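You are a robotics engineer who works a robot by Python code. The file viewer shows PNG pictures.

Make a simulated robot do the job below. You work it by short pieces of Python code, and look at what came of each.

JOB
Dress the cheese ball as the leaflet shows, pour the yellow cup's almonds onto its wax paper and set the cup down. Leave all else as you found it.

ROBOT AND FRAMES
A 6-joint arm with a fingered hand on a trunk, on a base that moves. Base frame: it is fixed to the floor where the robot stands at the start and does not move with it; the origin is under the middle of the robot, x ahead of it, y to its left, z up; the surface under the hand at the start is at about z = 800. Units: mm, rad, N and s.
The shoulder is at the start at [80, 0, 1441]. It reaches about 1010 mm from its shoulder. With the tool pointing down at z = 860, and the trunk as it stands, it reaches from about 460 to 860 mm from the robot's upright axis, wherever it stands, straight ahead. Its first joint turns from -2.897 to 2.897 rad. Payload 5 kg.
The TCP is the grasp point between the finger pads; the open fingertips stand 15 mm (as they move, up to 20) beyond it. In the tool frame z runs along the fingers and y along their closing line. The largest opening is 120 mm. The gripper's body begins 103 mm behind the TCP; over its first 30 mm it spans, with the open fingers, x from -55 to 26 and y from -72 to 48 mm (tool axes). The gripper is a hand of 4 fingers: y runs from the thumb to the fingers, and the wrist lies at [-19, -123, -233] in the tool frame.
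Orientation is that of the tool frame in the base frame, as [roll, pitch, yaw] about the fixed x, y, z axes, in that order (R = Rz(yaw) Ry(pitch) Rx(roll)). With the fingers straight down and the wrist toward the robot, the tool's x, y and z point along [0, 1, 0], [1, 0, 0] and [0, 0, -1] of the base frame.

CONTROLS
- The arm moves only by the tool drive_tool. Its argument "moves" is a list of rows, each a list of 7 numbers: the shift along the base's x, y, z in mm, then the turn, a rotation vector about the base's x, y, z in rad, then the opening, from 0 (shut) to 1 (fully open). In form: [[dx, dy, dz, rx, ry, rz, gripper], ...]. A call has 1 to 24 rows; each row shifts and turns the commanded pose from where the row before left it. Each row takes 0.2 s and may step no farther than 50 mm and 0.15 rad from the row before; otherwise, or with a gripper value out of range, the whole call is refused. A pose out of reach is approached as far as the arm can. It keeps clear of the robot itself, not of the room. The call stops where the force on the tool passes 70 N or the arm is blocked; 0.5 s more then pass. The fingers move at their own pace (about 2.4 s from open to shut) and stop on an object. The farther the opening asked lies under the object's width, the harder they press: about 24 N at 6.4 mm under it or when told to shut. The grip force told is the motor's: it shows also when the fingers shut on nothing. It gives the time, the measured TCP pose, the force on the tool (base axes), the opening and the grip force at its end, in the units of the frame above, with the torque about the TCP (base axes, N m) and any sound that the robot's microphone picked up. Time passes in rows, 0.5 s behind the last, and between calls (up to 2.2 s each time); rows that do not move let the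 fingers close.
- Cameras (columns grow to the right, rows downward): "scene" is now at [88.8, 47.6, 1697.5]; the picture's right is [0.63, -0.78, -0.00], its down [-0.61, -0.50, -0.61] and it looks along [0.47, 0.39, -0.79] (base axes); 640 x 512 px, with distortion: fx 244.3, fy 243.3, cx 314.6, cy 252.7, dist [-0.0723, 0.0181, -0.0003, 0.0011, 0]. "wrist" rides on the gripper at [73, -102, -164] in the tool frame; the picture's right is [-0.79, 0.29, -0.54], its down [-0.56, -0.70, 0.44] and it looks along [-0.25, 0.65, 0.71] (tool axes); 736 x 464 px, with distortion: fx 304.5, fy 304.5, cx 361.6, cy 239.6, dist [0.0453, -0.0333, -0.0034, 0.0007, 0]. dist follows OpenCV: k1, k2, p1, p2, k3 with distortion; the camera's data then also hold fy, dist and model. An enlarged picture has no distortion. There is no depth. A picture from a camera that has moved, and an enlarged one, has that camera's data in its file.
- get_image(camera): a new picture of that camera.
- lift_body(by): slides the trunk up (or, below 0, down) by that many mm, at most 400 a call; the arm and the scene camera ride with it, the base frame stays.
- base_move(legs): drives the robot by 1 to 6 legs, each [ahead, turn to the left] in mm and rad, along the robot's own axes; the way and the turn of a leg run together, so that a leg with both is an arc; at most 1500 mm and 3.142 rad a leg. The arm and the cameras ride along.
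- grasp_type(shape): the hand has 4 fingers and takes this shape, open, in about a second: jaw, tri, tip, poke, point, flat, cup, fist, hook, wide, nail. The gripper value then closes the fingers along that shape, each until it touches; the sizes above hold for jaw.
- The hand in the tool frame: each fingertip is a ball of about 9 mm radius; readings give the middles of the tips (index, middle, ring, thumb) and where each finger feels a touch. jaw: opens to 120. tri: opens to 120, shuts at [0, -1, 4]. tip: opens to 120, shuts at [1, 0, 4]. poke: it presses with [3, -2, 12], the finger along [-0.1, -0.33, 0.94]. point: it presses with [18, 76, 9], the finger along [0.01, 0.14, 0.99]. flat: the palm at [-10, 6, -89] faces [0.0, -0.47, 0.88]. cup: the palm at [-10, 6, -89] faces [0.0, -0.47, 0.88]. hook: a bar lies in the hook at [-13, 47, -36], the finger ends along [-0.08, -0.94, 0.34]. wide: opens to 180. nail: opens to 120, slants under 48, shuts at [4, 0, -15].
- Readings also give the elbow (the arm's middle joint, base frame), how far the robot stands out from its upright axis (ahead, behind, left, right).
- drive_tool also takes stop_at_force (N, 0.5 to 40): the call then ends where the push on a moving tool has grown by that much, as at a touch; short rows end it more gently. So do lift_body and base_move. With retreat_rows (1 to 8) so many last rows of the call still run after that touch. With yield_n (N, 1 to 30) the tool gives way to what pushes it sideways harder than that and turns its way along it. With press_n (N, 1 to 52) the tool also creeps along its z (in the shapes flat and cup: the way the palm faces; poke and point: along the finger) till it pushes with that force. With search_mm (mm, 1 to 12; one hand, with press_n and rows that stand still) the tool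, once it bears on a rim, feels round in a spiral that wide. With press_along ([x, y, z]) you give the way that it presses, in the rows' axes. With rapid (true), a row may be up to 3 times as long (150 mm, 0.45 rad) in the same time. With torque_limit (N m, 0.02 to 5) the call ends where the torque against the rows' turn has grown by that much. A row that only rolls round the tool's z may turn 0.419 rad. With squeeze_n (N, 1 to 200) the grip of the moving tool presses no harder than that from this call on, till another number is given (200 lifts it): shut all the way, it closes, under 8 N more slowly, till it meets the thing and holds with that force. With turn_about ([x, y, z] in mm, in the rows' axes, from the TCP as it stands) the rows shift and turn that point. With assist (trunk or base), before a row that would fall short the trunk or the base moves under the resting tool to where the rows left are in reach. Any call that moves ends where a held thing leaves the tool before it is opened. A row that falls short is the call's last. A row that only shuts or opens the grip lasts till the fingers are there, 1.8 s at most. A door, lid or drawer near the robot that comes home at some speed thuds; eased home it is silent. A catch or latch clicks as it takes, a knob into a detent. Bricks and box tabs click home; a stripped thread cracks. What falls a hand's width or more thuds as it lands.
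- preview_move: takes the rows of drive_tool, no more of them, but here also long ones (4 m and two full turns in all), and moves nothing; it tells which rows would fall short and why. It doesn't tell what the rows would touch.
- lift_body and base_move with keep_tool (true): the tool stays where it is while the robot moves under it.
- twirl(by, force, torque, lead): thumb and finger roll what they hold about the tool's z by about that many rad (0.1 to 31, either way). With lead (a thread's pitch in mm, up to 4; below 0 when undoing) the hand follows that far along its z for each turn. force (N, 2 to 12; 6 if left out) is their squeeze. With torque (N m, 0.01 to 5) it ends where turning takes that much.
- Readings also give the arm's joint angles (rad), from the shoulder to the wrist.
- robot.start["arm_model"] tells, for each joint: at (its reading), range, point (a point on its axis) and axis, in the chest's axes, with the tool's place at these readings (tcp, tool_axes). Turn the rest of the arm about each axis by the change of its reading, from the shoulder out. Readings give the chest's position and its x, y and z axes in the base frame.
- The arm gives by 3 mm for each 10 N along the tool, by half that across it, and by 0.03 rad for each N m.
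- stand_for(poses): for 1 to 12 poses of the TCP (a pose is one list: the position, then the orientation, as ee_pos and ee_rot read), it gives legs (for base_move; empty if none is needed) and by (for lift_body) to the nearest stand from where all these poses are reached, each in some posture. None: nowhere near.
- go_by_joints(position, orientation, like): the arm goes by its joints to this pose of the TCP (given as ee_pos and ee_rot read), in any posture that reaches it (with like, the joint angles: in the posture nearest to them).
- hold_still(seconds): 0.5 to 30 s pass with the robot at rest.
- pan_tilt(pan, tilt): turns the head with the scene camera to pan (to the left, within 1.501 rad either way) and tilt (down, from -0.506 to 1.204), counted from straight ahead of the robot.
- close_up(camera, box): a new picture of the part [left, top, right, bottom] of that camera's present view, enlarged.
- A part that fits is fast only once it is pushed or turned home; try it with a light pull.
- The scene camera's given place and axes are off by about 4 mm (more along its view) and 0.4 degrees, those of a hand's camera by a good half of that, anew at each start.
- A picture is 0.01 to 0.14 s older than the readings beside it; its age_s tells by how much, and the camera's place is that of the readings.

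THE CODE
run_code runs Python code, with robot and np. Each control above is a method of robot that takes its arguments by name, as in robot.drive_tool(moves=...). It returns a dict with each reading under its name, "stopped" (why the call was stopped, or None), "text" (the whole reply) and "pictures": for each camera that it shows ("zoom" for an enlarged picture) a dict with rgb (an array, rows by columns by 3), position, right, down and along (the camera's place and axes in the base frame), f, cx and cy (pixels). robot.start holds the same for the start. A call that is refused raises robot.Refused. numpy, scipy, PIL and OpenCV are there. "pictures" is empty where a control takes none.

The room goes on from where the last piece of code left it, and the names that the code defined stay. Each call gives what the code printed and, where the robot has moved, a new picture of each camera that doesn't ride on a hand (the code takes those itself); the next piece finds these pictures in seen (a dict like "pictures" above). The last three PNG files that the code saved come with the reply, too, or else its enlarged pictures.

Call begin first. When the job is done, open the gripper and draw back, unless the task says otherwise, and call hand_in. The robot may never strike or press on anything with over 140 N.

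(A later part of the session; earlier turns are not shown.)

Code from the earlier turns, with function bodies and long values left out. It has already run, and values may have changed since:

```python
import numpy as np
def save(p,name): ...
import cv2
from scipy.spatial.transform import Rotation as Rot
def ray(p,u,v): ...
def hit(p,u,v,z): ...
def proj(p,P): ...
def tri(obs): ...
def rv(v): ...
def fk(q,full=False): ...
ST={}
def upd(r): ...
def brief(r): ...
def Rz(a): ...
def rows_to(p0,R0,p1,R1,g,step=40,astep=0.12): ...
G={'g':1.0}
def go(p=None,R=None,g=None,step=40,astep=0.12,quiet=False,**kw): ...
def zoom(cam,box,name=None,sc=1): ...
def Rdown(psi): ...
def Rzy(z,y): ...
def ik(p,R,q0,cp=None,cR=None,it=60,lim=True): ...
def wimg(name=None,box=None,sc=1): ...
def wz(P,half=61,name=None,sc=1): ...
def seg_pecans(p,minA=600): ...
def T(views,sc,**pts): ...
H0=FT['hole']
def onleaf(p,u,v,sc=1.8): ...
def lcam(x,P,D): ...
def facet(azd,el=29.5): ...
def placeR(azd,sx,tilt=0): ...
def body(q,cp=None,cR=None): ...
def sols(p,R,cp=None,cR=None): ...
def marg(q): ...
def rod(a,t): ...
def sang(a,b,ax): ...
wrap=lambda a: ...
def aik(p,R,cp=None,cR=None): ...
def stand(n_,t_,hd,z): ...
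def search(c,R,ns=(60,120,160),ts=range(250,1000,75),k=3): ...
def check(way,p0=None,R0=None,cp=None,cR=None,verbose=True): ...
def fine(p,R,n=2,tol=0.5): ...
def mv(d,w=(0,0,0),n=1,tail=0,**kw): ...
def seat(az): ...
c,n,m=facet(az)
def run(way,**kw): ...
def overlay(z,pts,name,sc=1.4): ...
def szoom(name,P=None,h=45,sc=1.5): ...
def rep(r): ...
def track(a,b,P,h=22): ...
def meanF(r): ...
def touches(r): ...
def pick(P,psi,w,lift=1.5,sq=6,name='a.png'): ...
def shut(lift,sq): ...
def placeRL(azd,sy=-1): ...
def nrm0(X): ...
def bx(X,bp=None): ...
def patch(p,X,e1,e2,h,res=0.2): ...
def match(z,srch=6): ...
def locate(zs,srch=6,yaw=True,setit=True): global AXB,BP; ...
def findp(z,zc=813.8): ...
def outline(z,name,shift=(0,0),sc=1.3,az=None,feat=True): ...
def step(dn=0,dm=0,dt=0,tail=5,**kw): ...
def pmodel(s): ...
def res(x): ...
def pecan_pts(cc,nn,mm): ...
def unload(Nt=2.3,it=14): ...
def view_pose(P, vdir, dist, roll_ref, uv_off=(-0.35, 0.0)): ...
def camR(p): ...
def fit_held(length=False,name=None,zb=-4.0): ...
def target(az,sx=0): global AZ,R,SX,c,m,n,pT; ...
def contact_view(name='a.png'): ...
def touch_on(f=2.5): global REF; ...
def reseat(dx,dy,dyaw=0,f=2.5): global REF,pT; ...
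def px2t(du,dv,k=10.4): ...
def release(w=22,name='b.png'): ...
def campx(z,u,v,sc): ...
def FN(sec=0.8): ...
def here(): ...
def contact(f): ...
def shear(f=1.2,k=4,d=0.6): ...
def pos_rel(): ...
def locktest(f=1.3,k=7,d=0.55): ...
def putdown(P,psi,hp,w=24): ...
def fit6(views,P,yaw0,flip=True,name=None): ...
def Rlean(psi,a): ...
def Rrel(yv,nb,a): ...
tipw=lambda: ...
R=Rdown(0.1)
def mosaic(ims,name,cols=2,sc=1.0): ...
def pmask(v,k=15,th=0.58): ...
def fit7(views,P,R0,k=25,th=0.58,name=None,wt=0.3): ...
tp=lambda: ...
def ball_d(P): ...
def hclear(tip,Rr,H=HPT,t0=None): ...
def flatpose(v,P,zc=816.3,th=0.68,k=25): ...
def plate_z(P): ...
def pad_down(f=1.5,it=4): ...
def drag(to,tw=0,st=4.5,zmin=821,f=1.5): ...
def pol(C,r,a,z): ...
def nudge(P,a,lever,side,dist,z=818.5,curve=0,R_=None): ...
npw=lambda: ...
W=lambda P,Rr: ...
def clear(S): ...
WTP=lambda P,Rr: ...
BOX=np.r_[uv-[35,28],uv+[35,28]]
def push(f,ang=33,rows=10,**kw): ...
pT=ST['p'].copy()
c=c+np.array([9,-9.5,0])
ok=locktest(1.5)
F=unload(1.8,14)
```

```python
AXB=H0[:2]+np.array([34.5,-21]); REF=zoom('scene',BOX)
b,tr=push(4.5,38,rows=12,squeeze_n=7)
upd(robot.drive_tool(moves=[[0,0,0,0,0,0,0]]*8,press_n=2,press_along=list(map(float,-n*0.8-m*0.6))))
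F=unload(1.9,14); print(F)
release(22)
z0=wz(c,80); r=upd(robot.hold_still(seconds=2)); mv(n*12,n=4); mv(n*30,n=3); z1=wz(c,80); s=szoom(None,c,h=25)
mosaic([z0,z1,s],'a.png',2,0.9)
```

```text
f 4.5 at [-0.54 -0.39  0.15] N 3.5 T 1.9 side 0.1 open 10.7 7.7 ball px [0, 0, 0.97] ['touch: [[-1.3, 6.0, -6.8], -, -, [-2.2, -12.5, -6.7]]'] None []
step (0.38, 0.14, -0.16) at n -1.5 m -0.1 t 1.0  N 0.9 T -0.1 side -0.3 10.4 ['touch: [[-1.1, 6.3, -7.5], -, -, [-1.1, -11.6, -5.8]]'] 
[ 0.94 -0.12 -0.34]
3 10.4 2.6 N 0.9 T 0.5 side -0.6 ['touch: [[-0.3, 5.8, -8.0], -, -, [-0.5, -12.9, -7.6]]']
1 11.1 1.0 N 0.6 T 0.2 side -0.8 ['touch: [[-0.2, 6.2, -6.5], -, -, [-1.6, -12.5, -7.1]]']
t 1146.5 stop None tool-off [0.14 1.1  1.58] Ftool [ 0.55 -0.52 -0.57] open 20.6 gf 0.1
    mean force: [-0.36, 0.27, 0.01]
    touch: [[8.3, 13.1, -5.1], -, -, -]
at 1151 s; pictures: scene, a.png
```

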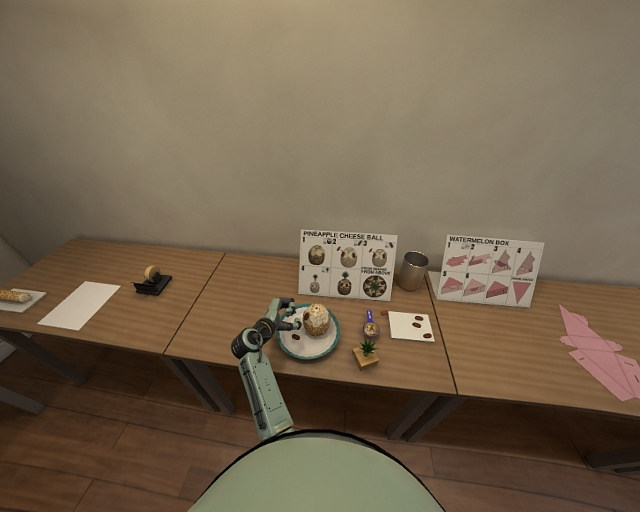

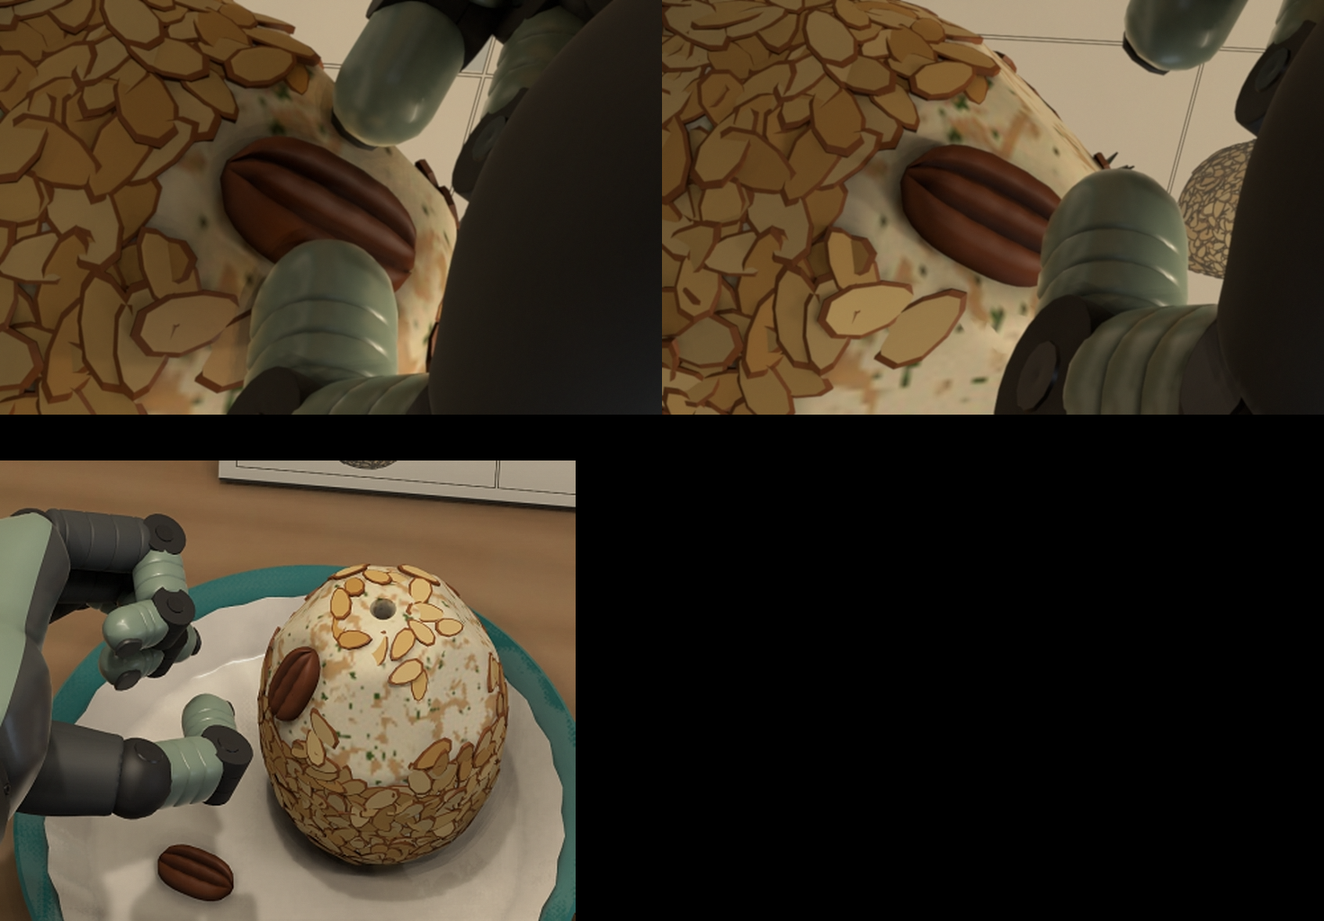

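```python
way=[(ST['p']+n*25+[0,0,50],R),(np.array([480,650,1040.]),Rdown(0.2))]
if check(way): run(way,step=30)
BP=np.array([34.5,-21,np.radians(1.3)]); AXB=H0[:2]+BP[:2]
zt=wz(np.r_[AXB,900.],110,'c.png',1); locate([zt],srch=8); locate([zt])
PLACED={132:1}
def pec_model(az):
    c_,n_,m_=facet(az+np.degrees(BP[2])); return c_,np.stack([m_,np.cross(n_,m_),n_],1)
c_,R_=pec_model(132); z1=wz(c_,61); 
go(np.array([470,690,1000.]),Rlean(0.3,0.45),quiet=True); z2=wz(c_,61); locate([wz(np.r_[AXB,900.],110)],setit=False)
Pq,Rq=fit7([z1,z2],c_,R_,k=21,th=0.56,name='a.png'); print('off (m,t,n)',R_.T@(Pq-c_),'rot deg',np.degrees(Rot.from_matrix(R_.T@Rq).as_rotvec()))
```

```text
  seg [489.18 727.54 990.21] marg 0.71 jump 0.01 {'leaf': 226, 'ball': 57, 'crown': 204, 'tin': 554, 'table': 121, 'cup': 267} [-0.62  0.16  0.    1.86 -0.91 -1.26 -0.35]
  seg [ 480.  650. 1040.] marg 0.17 jump 0.06 {'leaf': 267, 'ball': 110, 'crown': 220, 'tin': 482, 'table': 184, 'cup': 286} [-0.13  0.3   0.    2.17 -0.11 -1.83  0.11]
ball [ 37.89 -24.01] yaw deg 3.0 n 20 ['hole', 'A', 'B', 'C', 'G', 'H', 'I', 'J', 'K', 'M1', 'M2', 'M3', 'M4', 'M5', 'M6', 'M7', 'M9', 'M10', 'M12', 'M14'] med res 0.08
ball [ 37.91 -23.99] yaw deg 3.1 n 20 ['hole', 'A', 'B', 'C', 'G', 'H', 'I', 'J', 'K', 'M1', 'M2', 'M3', 'M4', 'M5', 'M6', 'M7', 'M9', 'M10', 'M12', 'M14'] med res 0.04
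ball [ 37.64 -24.96] yaw deg 3.1 n 16 ['hole', 'A', 'B', 'C', 'G', 'H', 'I', 'J', 'K', 'M1', 'M2', 'M3', 'M6', 'M7', 'M9', 'M14'] med res 0.13
base centre [525.66 686.75 905.21] long [ 0.26 -0.25  0.93] dome dir [-0.87  0.35  0.34] rms 1.96 [ 2.98  0.87 -3.51 -2.7 ] lowest z 889.0
off (m,t,n) [-1.54 -1.22  0.1 ] rot deg [21.41 -8.34  1.96]
at 1155 s; pictures: scene, c.png, a.png
```

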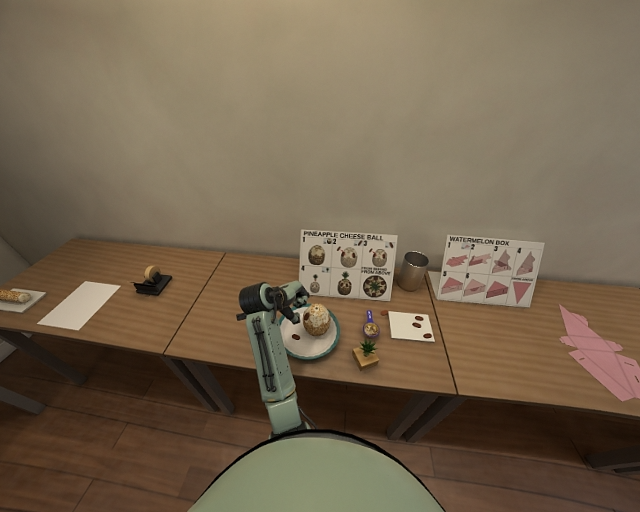

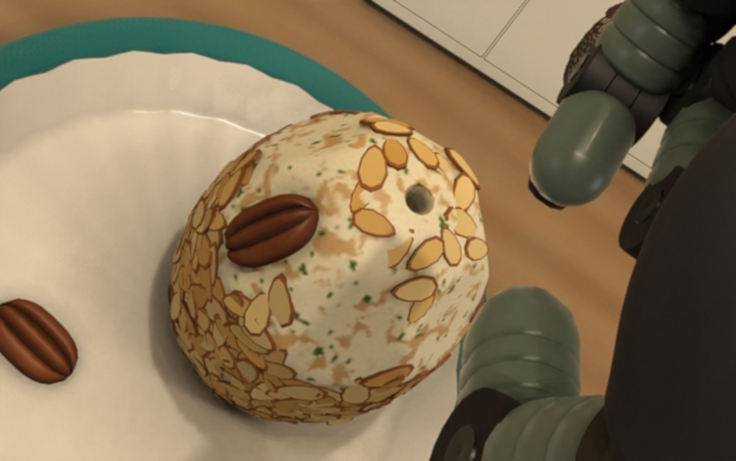

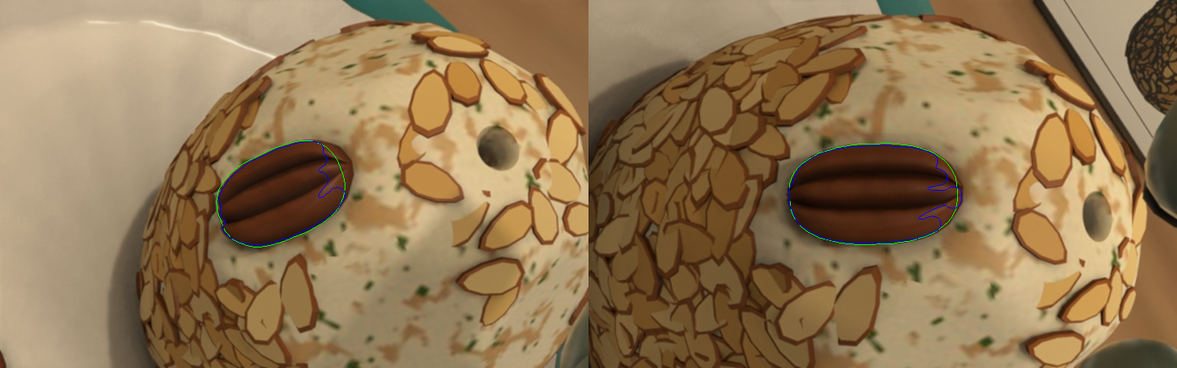

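```python
run([(np.array([520,680,1010.]),Rdown(-0.3))])
r=upd(robot.grasp_type(shape='tip')); G['g']=104/120; r=upd(robot.drive_tool(moves=[[0,0,0,0,0,0,G['g']]]*2,squeeze_n=2)); print(r['fingertips'],r['opening'])
def sq_pose(az,both=False,th=True):
    a=np.radians(az)+BP[2]; e=np.array([np.cos(a),np.sin(a),0]); psi=(a-np.pi if th else a); psi=(psi+np.pi)%(2*np.pi)-np.pi
    Rr=Rdown(psi); P=np.r_[AXB,915.5]+e*(0 if both else 5.2); return P-Rr@np.array([0.4,0,4.]),Rr
pS,RS=sq_pose(132)
way=[(pS+[0,0,70],RS),(pS+[0,0,25],RS)]; print(check(way+[(pS,RS)]))
run(way,step=25); r=mv(pS-ST['p'],n=5,tail=2,stop_at_force=2); r=mv(pS-ST['p'],tail=2,stop_at_force=2); print(ST['p']-pS,r['stopped'],touches(r),r['fingertips'])
a=wz(c_,61); s=szoom(None,np.r_[AXB,900],h=25); mosaic([a,s],'a.png',2,1)
```

```text
[[-0.4, 61.5, 4.6], [-11.3, -4.6, -54.5], [-32.7, -7.9, -65.2], [-0.1, -62.3, 2.7]] 102.5
  seg [550.27 663.36 989.5 ] marg 0.12 jump 0.03 {'leaf': 229, 'ball': 81, 'crown': 182, 'tin': 425, 'table': 206, 'cup': 231} [-0.3   0.5   0.    1.65 -0.66 -1.89  1.02]
  seg [550.27 663.36 944.5 ] marg 0.12 jump 0.01 {'leaf': 207, 'ball': 41, 'crown': 154, 'tin': 413, 'table': 161, 'cup': 196} [-0.3   0.46  0.    1.58 -0.64 -1.8   1.09]
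  seg [550.27 663.36 919.5 ] marg 0.21 jump 0.0 {'leaf': 195, 'ball': 20, 'crown': 141, 'tin': 408, 'table': 136, 'cup': 177} [-0.3   0.44  0.    1.54 -0.63 -1.75  1.13]
True
[ 0.23 -0.56  0.4 ] None [] [[-0.4, 61.5, 4.6], [-11.3, -4.6, -54.5], [-32.7, -7.9, -65.2], [0.5, -62.9, 2.4]]
at 1164 s; pictures: scene, a.png
```

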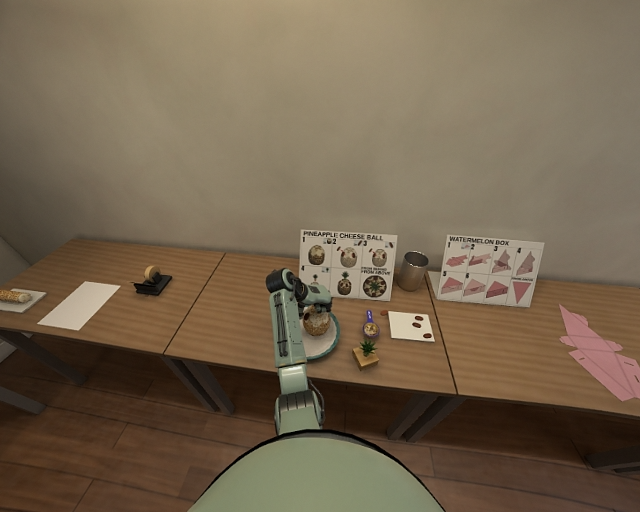

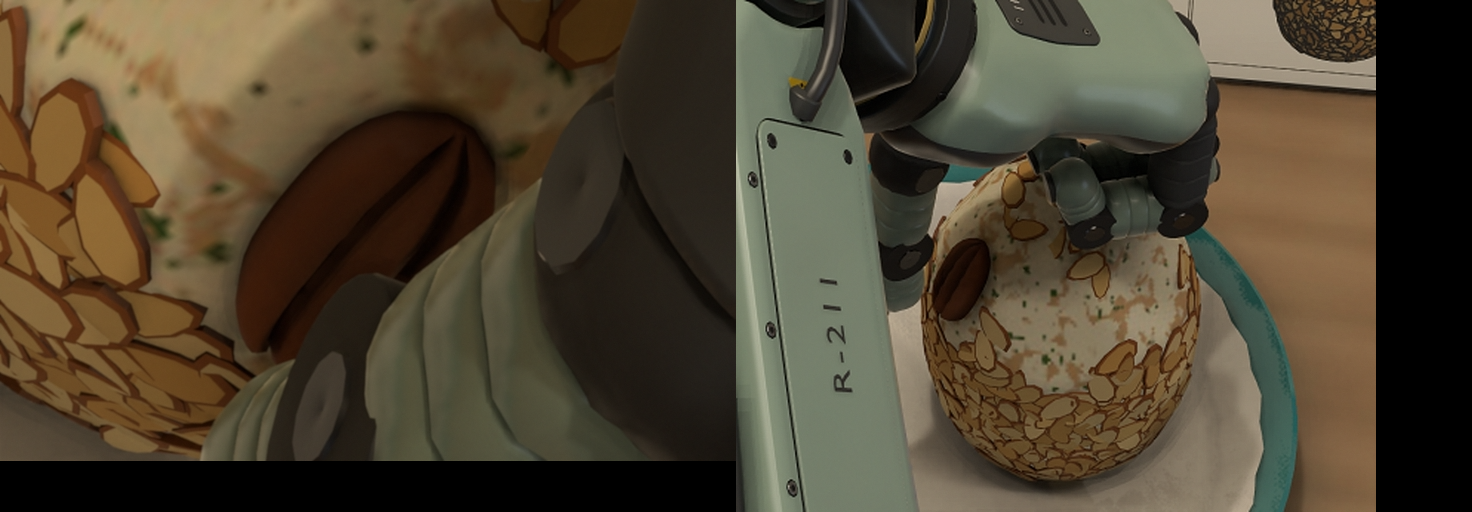

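```python
z0=wz(c_,61)
G['g']=70/120; r=upd(robot.drive_tool(moves=[[0,0,0,0,0,0,G['g']]]*6,squeeze_n=2)); r=upd(robot.hold_still(seconds=0.8)); print(r['opening'],r['grip_force'],meanF(r),touches(r),r['fingertips'])
for i,t in enumerate(r['touch'] if 'touch' in r else []):
    if t is not None and len(t)==3: P=ST['p']+ST['R']@np.array(t); print(i,P,R_.T@(P-c_))
z1=wz(c_,61); s=szoom(None,np.r_[AXB,900],h=25); mosaic([z1,s],'a.png',2,1); print(r.keys())
```

```text
77.3 2.4 [-0.33  0.64  0.47] ['touch: [[-0.2, 40.2, 8.9], -, -, [-0.2, -41.1, 8.0]]'] [[0.0, 47.0, 5.2], [-10.6, -3.5, -59.8], [-33.7, -8.0, -68.4], [-0.1, -48.7, 3.9]]
0 [580.04 635.71 911.84] [ 40.94   1.05 -61.52]
3 [522.06 692.7  912.86] [1.8  0.46 9.74]
dict_keys(['stopped', 'text', 'clock', 'ee_pos', 'ee_rot', 'ft_force', 'mean force', 'moment', 'opening', 'grip_force', 'shape', 'fingertips', 'touch', 'joint angles', 'elbow', 'trunk travel left (down, up)', 'robot x, y, heading', 'stands out', 'chest position', 'chest axes', 'head pan, tilt', 'pictures'])
at 1171 s; pictures: scene, a.png
```

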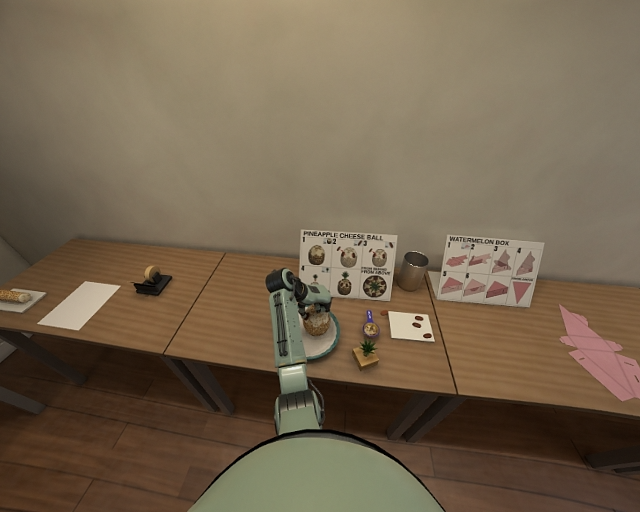

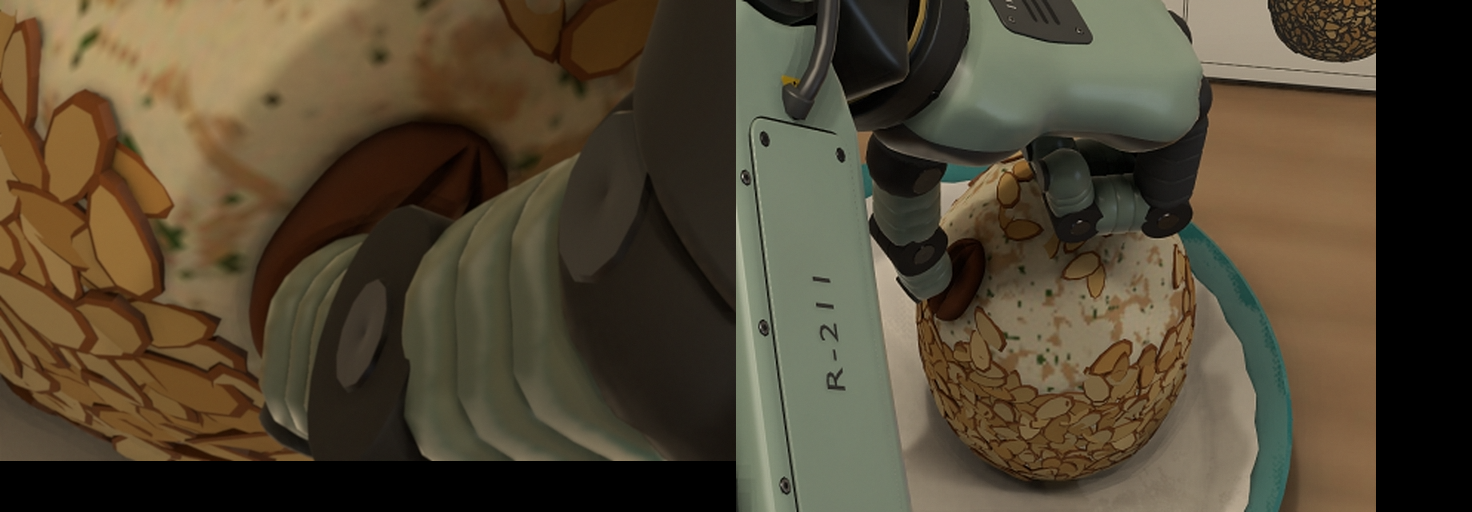

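```python
def shift(a,b,box,s=40):
    l,t,r_,bt=box; A=cv2.cvtColor(a['rgb'],cv2.COLOR_RGB2GRAY).astype('float32')[t:bt,l:r_]; B=cv2.cvtColor(b['rgb'],cv2.COLOR_RGB2GRAY).astype('float32')
    M=cv2.matchTemplate(B,A,cv2.TM_CCOEFF_NORMED); _,mx,_,(x,y)=cv2.minMaxLoc(M)
    def sub(a_,b_,c__): return 0.5*(a_-c__)/(a_-2*b_+c__+1e-9)
    if 0<x<M.shape[1]-1 and 0<y<M.shape[0]-1: return np.array([x+sub(*M[y,x-1:x+2])-l,y+sub(*M[y-1:y+2,x])-t]),round(mx,2)
    return np.array([x-l,y-t],float),round(mx,2)
def sounds(r): return [l.strip() for l in r['text'].split('\n') if any(k in l for k in ('sound','click','thud','heard','snap'))]
print('px per mm along n',proj(z1,c_+R_[:,2])[0]-proj(z1,c_)[0],'along m',proj(z1,c_+R_[:,0])[0]-proj(z1,c_)[0])
ims=[]
for sq,P in [(4,4),(7,7.5),(10,11)]:
    G['g']=50/120
    r=upd(robot.drive_tool(moves=[[0,0,0,0,0,0,G['g']]]*10,squeeze_n=sq,press_n=P)); sn=sounds(r); r=upd(robot.hold_still(seconds=1)); z=wz(c_,61); ims.append(z)
    a_,q1=shift(z1,z,(420,140,500,190)); b_,q2=shift(z1,z,(200,30,400,115)); b2,q3=shift(z1,z,(140,200,245,300))
    print(sq,P,'open',r['opening'],'gf',r['grip_force'],'F',ST['R'].T@meanF(r),'z',ST['p'][2],touches(r),sn,'pecan-ball px',a_-b_,b2-b_,q1,q2,q3)
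mosaic([z1]+ims,'a.png',2,0.8)
```

```text
px per mm along n [-0.83  7.16] along m [ 5.65 -5.95]
4 4 open 74.6 gf 3.7 F [-0.1  -0.98 -0.31] z 920.9 ['touch: [[-0.2, 40.2, 7.5], -, -, [0.8, -41.2, 8.4]]'] [] pecan-ball px [-0.6  -0.15] [-0.35 -0.32] 0.98 1.0 1.0
7 7.5 open 73.6 gf 4.8 F [-0.69 -0.73 -7.28] z 920.7 ['touch: [[0.5, 39.5, 7.8], -, -, [-0.4, -41.1, 6.8]]'] [] pecan-ball px [ 0.11 -0.27] [-0.28  0.56] 0.98 1.0 1.0
10 11 open 73.2 gf 5.1 F [ -0.87  -0.86 -10.95] z 918.4 ['touch: [[-0.2, 40.3, 8.7], -, -, [-0.6, -41.9, 6.6]]'] [] pecan-ball px [ 0.46 -0.27] [-0.28  1.32] 0.98 1.0 1.0
at 1189 s; pictures: scene, a.png
```

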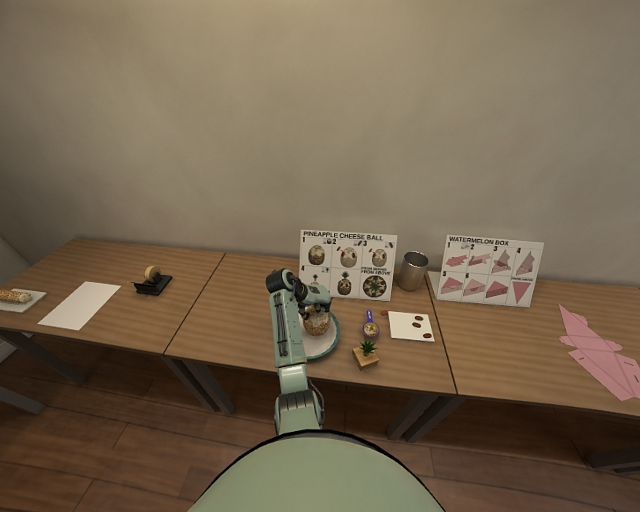

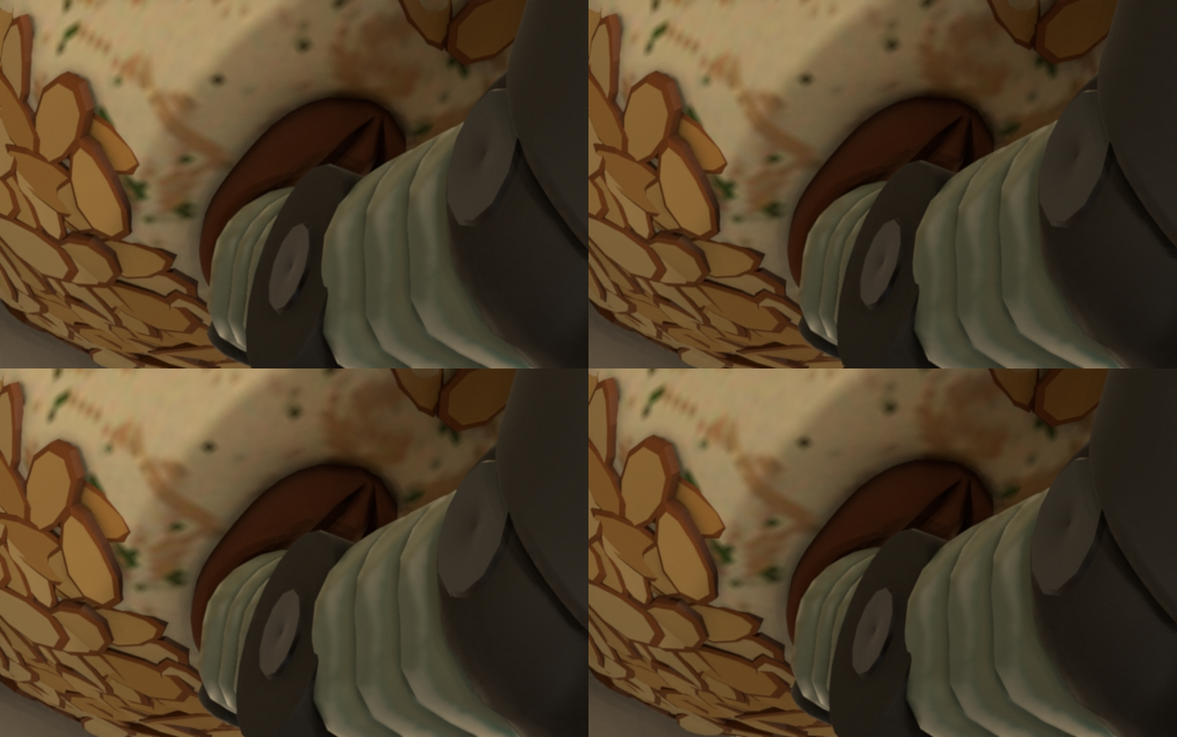

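```python
ims=[]
for sq,P in [(10,11),(14,15)]:
    G['g']=0
    r=upd(robot.drive_tool(moves=[[0,0,0,0,0,0,G['g']]]*10,squeeze_n=sq,press_n=P)); sn=sounds(r); print(r['text'][:600]); r=upd(robot.hold_still(seconds=1)); z=wz(c_,61); ims.append(z)
    a_,q1=shift(z1,z,(420,140,500,190)); b_,q2=shift(z1,z,(200,30,400,115)); b2,q3=shift(z1,z,(140,200,245,300))
    print(sq,P,'open',r['opening'],'gf',r['grip_force'],'F',ST['R'].T@meanF(r),'z',ST['p'][2],touches(r),sn,'pecan-ball px',a_-b_,b2-b_,q1,q2,q3)
    if r['grip_force']<0.7*sq: break
mosaic(ims,'a.png',2,0.8)
```

```text
clock: 1197.6
ee_pos: [551.2, 665.7, 918.4]
ee_rot: [-3.14, -0.008, 0.794]
ft_force: [-0.3, 0.3, 10.0]
mean force: [-1.35, -0.21, 10.8]
moment: [0.0, 0.05, -0.02]
opening: 73.2
grip_force: 5.2
shape: tip
fingertips: [[0.2, 45.7, 5.0], [-11.5, -4.2, -63.6], [-32.8, -7.7, -71.8], [-0.3, -48.7, 3.4]]
touch: [[0.1, 40.6, 7.5], -, -, [0.4, -42.2, 6.8]]
joint angles: [-0.297, 0.438, 0.0, 1.532, -0.628, -1.737, 1.136]
elbow: [168.0, 569.0, 1055.4]
joints allow a turn about the tool's z of: [0.698, -3.491]
trunk travel left (down, up): [-687.0, 153.0]
robot x, y, heading: [-85.5, 443.7, 0.242]
stands 
10 11 open 73.2 gf 5.2 F [ -0.89  -1.01 -10.96] z 918.4 ['touch: [[-0.1, 39.4, 8.0], -, -, [-0.1, -41.9, 7.2]]'] [] pecan-ball px [ 0.46 -0.28] [-0.27  1.31] 0.98 1.0 0.99
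at 1199 s; pictures: scene, a.png
```

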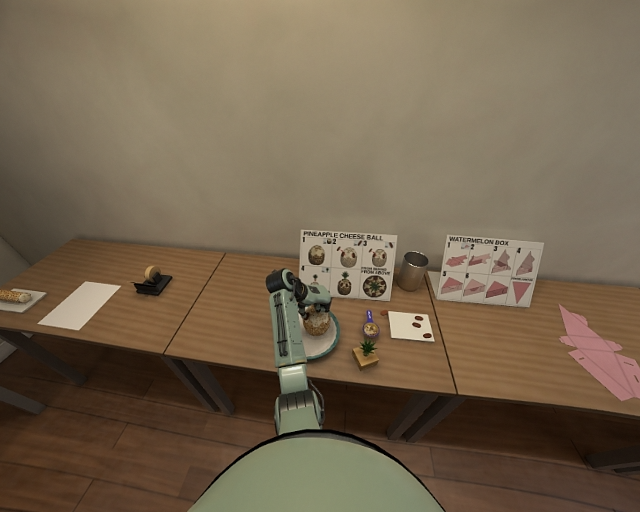

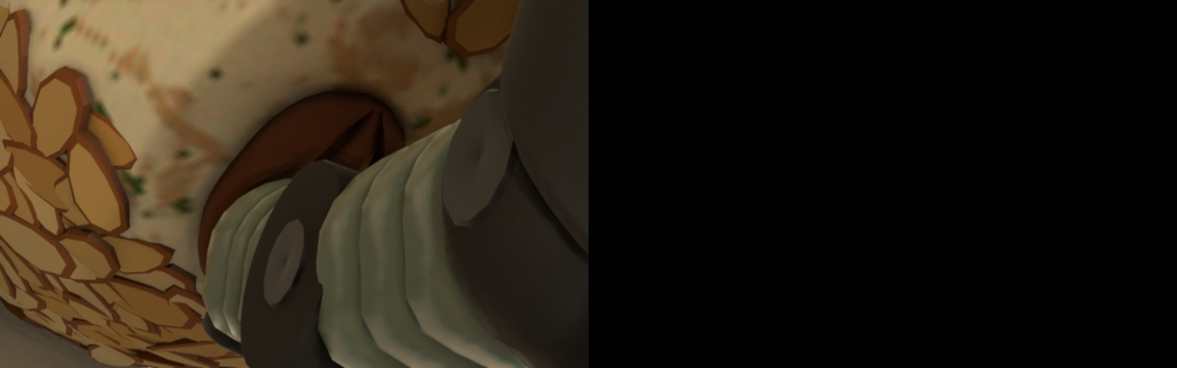

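```python
for sq,P in [(5,6),(3,3)]:
    r=upd(robot.drive_tool(moves=[[0,0,0,0,0,0,0]]*8,squeeze_n=sq,press_n=P)); print(r['grip_force'],meanF(r))
r=upd(robot.drive_tool(moves=[[0,0,0,0,0,0,0]]*6,squeeze_n=1.5,press_n=1.2)); print(r['grip_force'],meanF(r))
G['g']=102/120; r=mv([0,0,0],tail=3); print(r['opening'],touches(r))
z=wz(c_,61); a_,q1=shift(z1,z,(420,140,500,190)); b_,q2=shift(z1,z,(200,30,400,115)); print(a_-b_)
mv([0,0,20],n=3); mv([0,0,60],n=3)
r=upd(robot.grasp_type(shape='wide')); print(r['opening'],r['fingertips'])
for w_ in (135,112):
    G['g']=w_/180; r=mv([0,0,0],tail=4); print(r['opening'],r['fingertips'])
save(z,'a.png')
a=np.radians(132)+BP[2]; e=np.array([np.cos(a),np.sin(a),0]); tl=np.radians(25)
RS=Rzy(e*np.sin(tl)-np.array([0,0,np.cos(tl)]),-e*np.cos(tl)-np.array([0,0,np.sin(tl)]))
thumb=c_+R_[:,2]*18.3; pS=thumb-RS@np.array([0,-64,2.]); print(pS,pS+RS@[0,64,2])
print(check([(pS-RS[:,2]*80,RS),(pS,RS)]))
```

```text
5.2 [-1.08 -0.27  6.85]
3.4 [-0.64  0.24  3.53]
1.1 [-0.53  1.2   1.96]
101.5 []
[1.11 1.07]
178.1 [[7.1, 96.6, -16.6], [-15.2, 92.2, -14.8], [-35.3, 96.1, -19.7], [-0.7, -99.8, -18.0]]
134.5 [[7.7, 76.4, -0.7], [-13.9, 77.2, 0.1], [-36.0, 76.7, -4.1], [-1.0, -77.9, -2.5]]
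109.7 [[8.5, 64.7, 4.2], [-13.8, 65.3, 4.9], [-34.5, 66.3, 0.2], [0.3, -65.4, 3.4]]
[557.51 656.71 890.28] [597.98 616.35 861.42]
  seg [581.45 632.84 962.78] marg 0.06 jump 0.03 {'leaf': 174, 'ball': 62, 'crown': 141, 'tin': 349, 'table': 173, 'cup': 162} [-0.04  0.64  0.    1.42 -0.2  -1.94  0.99]
  seg [557.51 656.71 890.28] marg 0.06 jump 0.01 {'leaf': 154, 'ball': -4, 'crown': 113, 'tin': 349, 'table': 100, 'cup': 124} [-0.1   0.54  0.    1.36 -0.19 -1.81  1.07]
False
at 1215 s; pictures: scene, a.png
```

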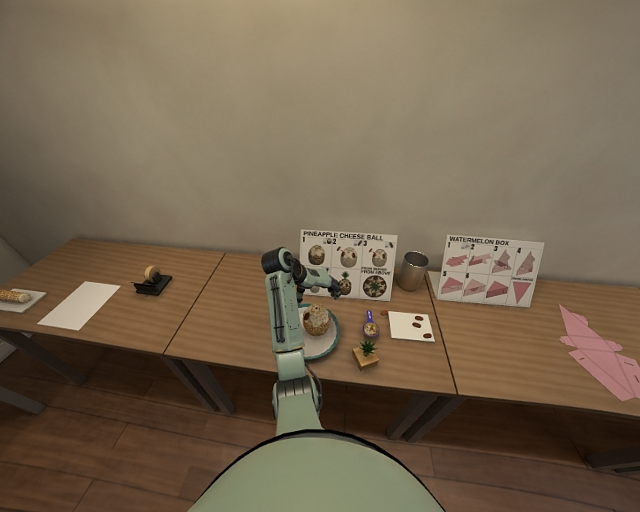

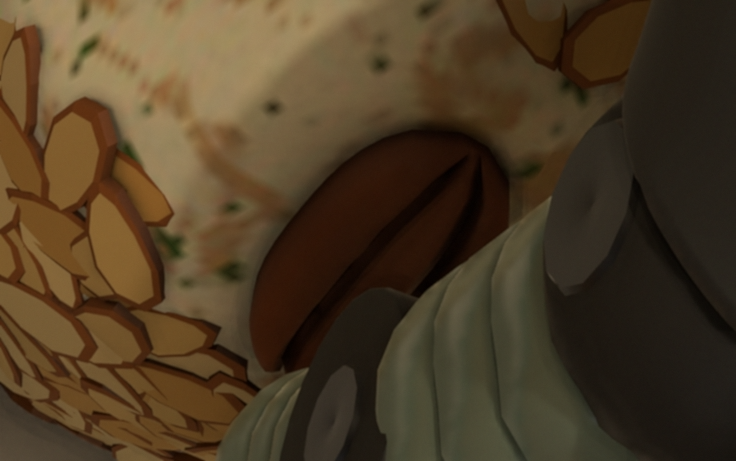

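```python
G['g']=138/180; mv([0,0,0],tail=3)
run([(pS-RS[:,2]*85,RS)],step=20,astep=0.08); ok=run([(pS,RS)],step=8,stop_at_force=2); r=mv(pS-ST['p'],tail=2); print(ok,ST['p']-pS,touches(r))
if ok:
    G['g']=90/180; r=upd(robot.drive_tool(moves=[[0,0,0,0,0,0,G['g']]]*8,squeeze_n=2)); r=upd(robot.hold_still(seconds=0.8)); print(r['opening'],r['grip_force'],ST['R'].T@meanF(r),touches(r),r['fingertips'])
    for i,t in enumerate(r['touch']):
        if t is not None and len(t)==3: P=ST['p']+ST['R']@np.array(t); print(i,P,R_.T@(P-c_))
z1=wz(c_,61); s=szoom(None,np.r_[AXB,900],h=25); mosaic([z1,s],'a.png',2,1)
```

```text
True [-0.41  0.69 -0.88] []
107.2 2.2 [ 0.01  2.17 -1.92] ['touch: [[7.0, 49.3, 6.4], [-13.1, 49.9, 6.9], -, [0.0, -58.3, -6.9]]'] [[8.0, 56.7, 3.6], [-13.7, 56.9, 3.0], [-35.2, 49.5, -0.1], [-0.5, -68.3, 2.9]]
0 [592.87 631.64 864.41] [  5.55   7.21 -95.28]
1 [578.94 617.14 863.61] [  5.04 -12.88 -96.01]
3 [522.4  691.32 921.65] [10.05 -0.27 13.01]
at 1231 s; pictures: scene, a.png
```

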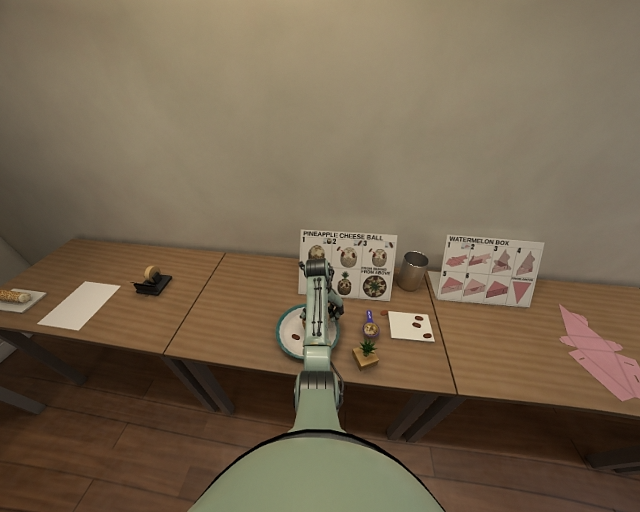

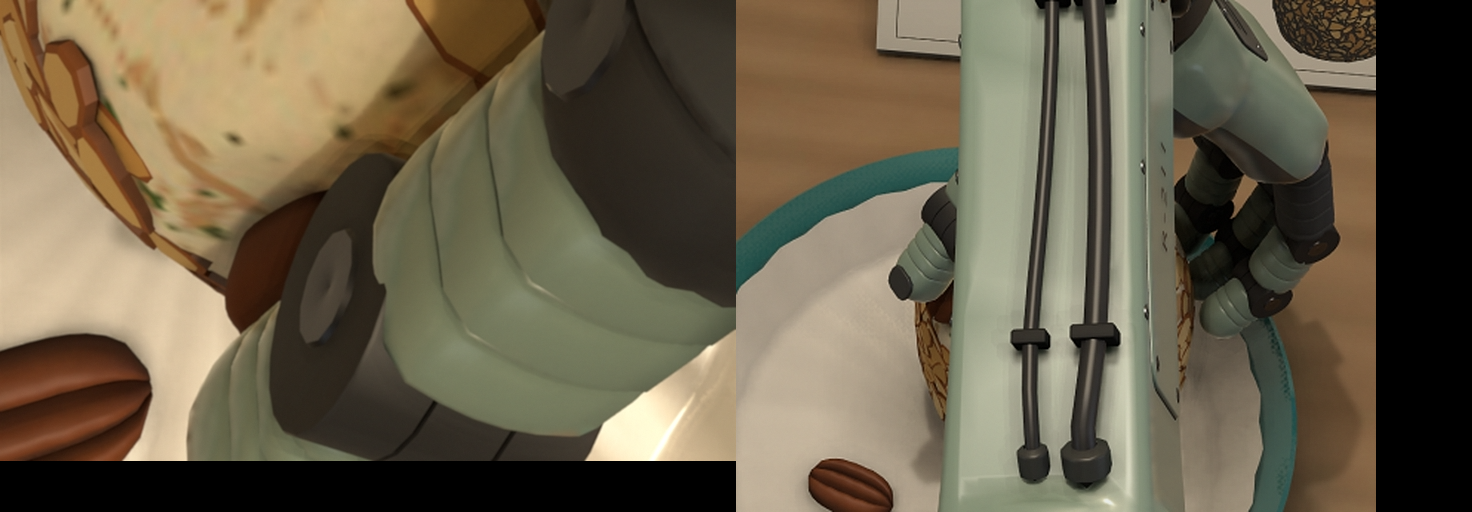

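```python
print('px per mm along n',proj(z1,c_+R_[:,2])[0]-proj(z1,c_)[0],'along m',proj(z1,c_+R_[:,0])[0]-proj(z1,c_)[0])
ims=[]; G['g']=0
for sq in (5,9,13,17):
    r=upd(robot.drive_tool(moves=[[0,0,0,0,0,0,G['g']]]*8,squeeze_n=sq)); sn=sounds(r); r=upd(robot.hold_still(seconds=1)); z=wz(c_,61); ims.append(z)
    a_,q1=shift(z1,z,(222,205,280,290)); b_,q2=shift(z1,z,(120,90,290,200))
    print(sq,'open',r['opening'],'gf',r['grip_force'],'F',ST['R'].T@meanF(r),touches(r),sn,'pecan-ball px',a_-b_,q1,q2)
    if np.abs(a_-b_).max()>6 or r['grip_force']<0.6*sq: break
mosaic(ims,'a.png',2,0.8)
```

```text
px per mm along n [-3.43 10.35] along m [ 5.2  -2.22]
5 open 108.3 gf 5.5 F [ 0.7   1.01 -2.9 ] ['touch: [[7.6, 50.0, 7.1], [-13.2, 50.2, 6.9], -, [0.1, -57.0, -6.8]]'] [] pecan-ball px [-0.2   0.39] 1.0 1.0
9 open 106.2 gf 9.1 F [ 0.7   0.46 -3.61] ['touch: [[6.8, 49.8, 7.7], [-12.8, 49.5, 8.1], -, [-0.2, -57.9, -5.9]]'] [] pecan-ball px [-0.62  0.26] 1.0 1.0
13 open 106.2 gf 13.0 F [ 0.31 -0.07 -4.1 ] ['touch: [[6.6, 50.6, 7.3], [-12.6, 49.6, 9.4], -, [-0.5, -58.1, -5.2]]'] [] pecan-ball px [0.29 0.23] 1.0 1.0
17 open 105.4 gf 17.6 F [-0.19 -0.8  -4.5 ] ['touch: [[7.4, 51.2, 9.0], [-13.0, 50.5, 7.1], -, [0.6, -56.6, -6.8]]'] [] pecan-ball px [-0.41 -0.53] 0.99 1.0
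at 1250 s; pictures: scene, a.png
```

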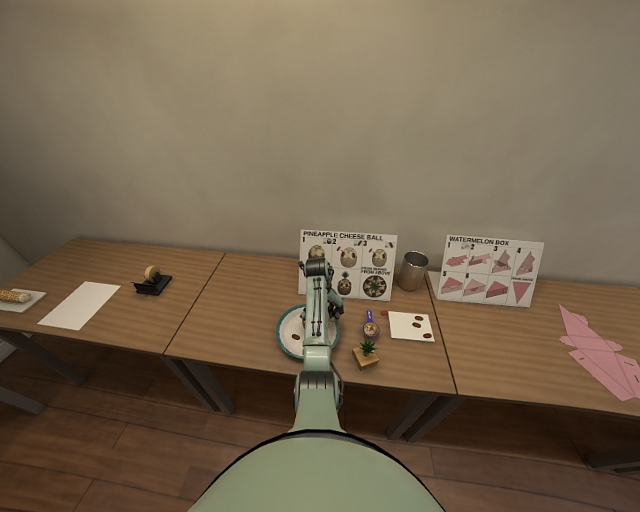

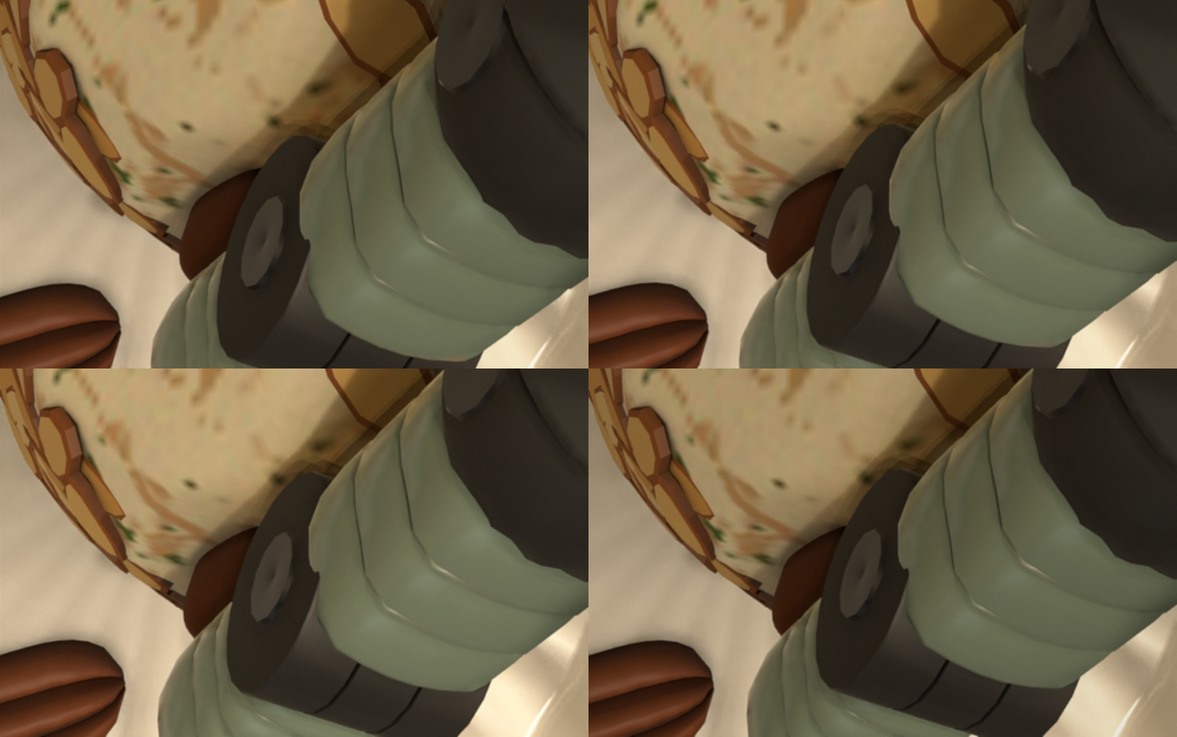

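```python
for sq in (11,6,3,1.5):
    r=upd(robot.drive_tool(moves=[[0,0,0,0,0,0,0]]*6,squeeze_n=sq)); print(r['grip_force'],RS.T@meanF(r),sounds(r))
G['g']=138/180; r=mv([0,0,0],tail=4); print(r['opening'],touches(r),sounds(r))
run([(pS-RS[:,2]*85,RS)],step=15,stop_at_force=3)
run([(np.array([480,650,1040.]),Rdown(0.2))],step=30)
r=upd(robot.grasp_type(shape='nail')); G['g']=29/120; mv([0,0,0],tail=3)
zt=wz(np.r_[AXB,900.],110,'c.png',1); locate([zt],srch=8); locate([zt])
HP=np.array([3.6,-1,-4.]); HY=0; target(132,-1)
way=[(pT+n*70+[0,0,40],R),(pT+n*22,R)]; print(check(way+[(pT,R)],verbose=False))
run(way,step=25,astep=0.1); contact_view('a.png')
```

```text
11.3 [ 0.49  0.2  -4.19] []
5.5 [ 0.53  0.78 -3.58] []
2.4 [ 0.09  0.61 -3.06] []
1.4 [ 0.05  0.72 -2.88] []
138.7 [] []
ball [ 34.32 -22.02] yaw deg 3.0 n 20 ['hole', 'A', 'B', 'C', 'G', 'H', 'I', 'J', 'K', 'M1', 'M2', 'M3', 'M4', 'M5', 'M6', 'M7', 'M9', 'M10', 'M12', 'M14'] med res 0.04
ball [ 34.34 -22.02] yaw deg 3.0 n 20 ['hole', 'A', 'B', 'C', 'G', 'H', 'I', 'J', 'K', 'M1', 'M2', 'M3', 'M4', 'M5', 'M6', 'M7', 'M9', 'M10', 'M12', 'M14'] med res 0.02
True
matched 2 shift px [-2.   -8.58] px/mm 6.37
at 1274 s; pictures: scene, c.png, a.png
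```

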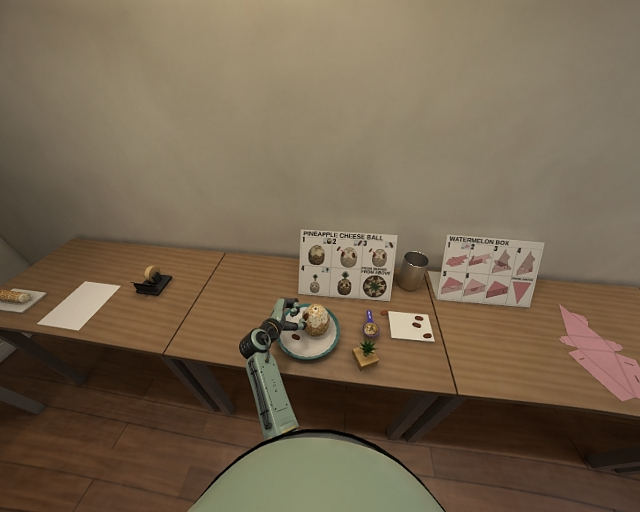

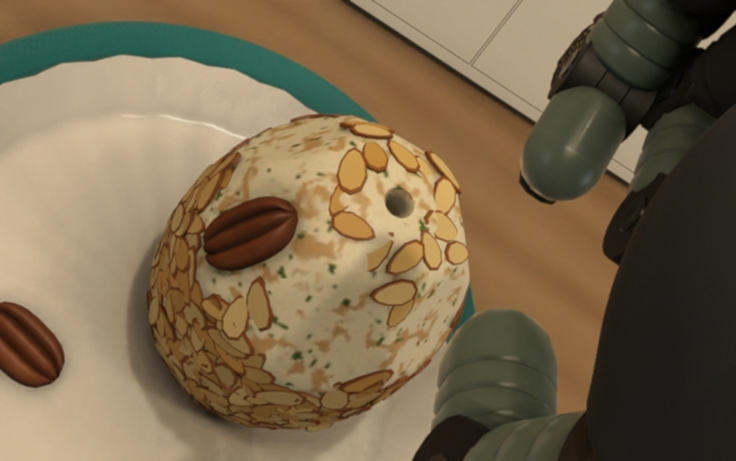

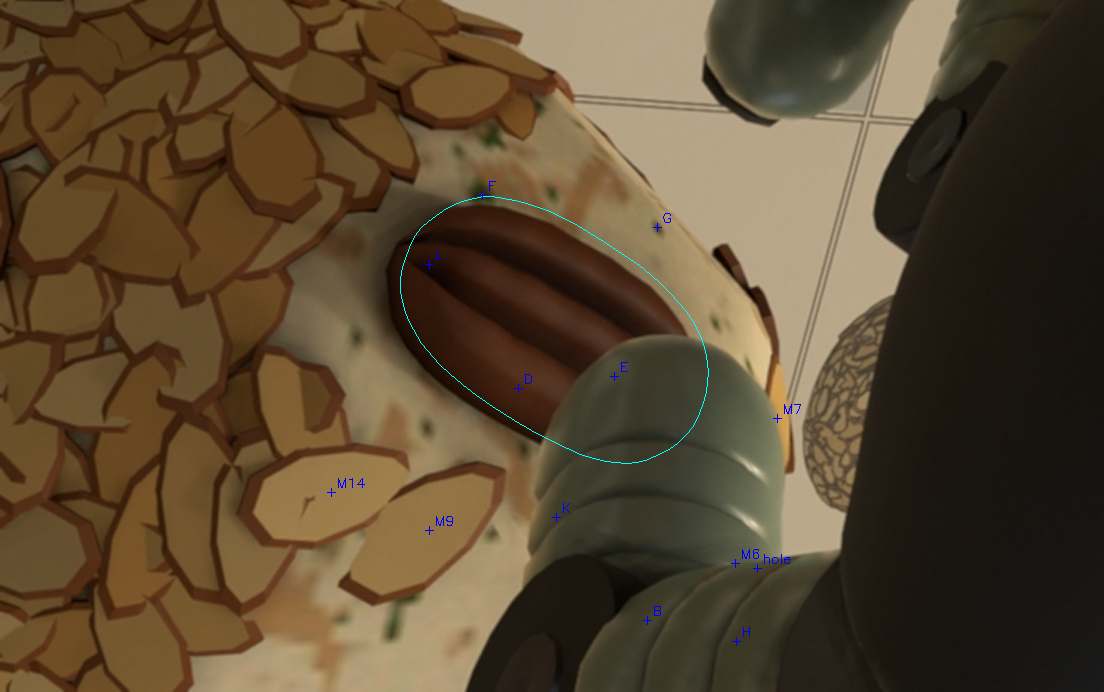

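```python
pT=pT-m*1.2
go(pT+8*n,R,step=7,quiet=True); mv(pT+3*n-ST['p'],n=2,tail=2,stop_at_force=2); print(here())
for k in range(4):
    upd(robot.drive_tool(moves=[[0,0,0,0,0,0,G['g']]]*8,press_n=1.5)); F=FN(0.6); print(here(),F,touches(ST['r']))
    if F[0]>0.9: break
z0=wz(c,70)
G['g']=0; r=upd(robot.drive_tool(moves=[[0,0,0,0,0,0,0]]*6,squeeze_n=5)); F=FN(); print('shut',here(),F,r['opening'],touches(r))
z1=wz(c,70); ims=[z0,z1]
mosaic(ims,'a.png',2,1)
```

```text
[ 3.02  1.08 -2.26]
[ 0.31  0.32 -2.12] [ 0.73 -0.11  0.35] ['touch: [[8.2, 18.8, -5.1], -, -, -]']
[ 0.08  0.91 -1.49] [0.41 0.11 0.07] []
[ 0.2   0.84 -1.49] [ 1.05 -0.01 -0.13] ['touch: [[7.5, 18.3, -4.9], -, -, -]']
shut [ 0.03  0.82 -1.49] [ 1.65 -0.    0.19] 12.3 ['touch: [[2.0, 6.5, -6.7], -, -, [1.1, -12.2, -8.8]]']
at 1287 s; pictures: scene, a.png
```

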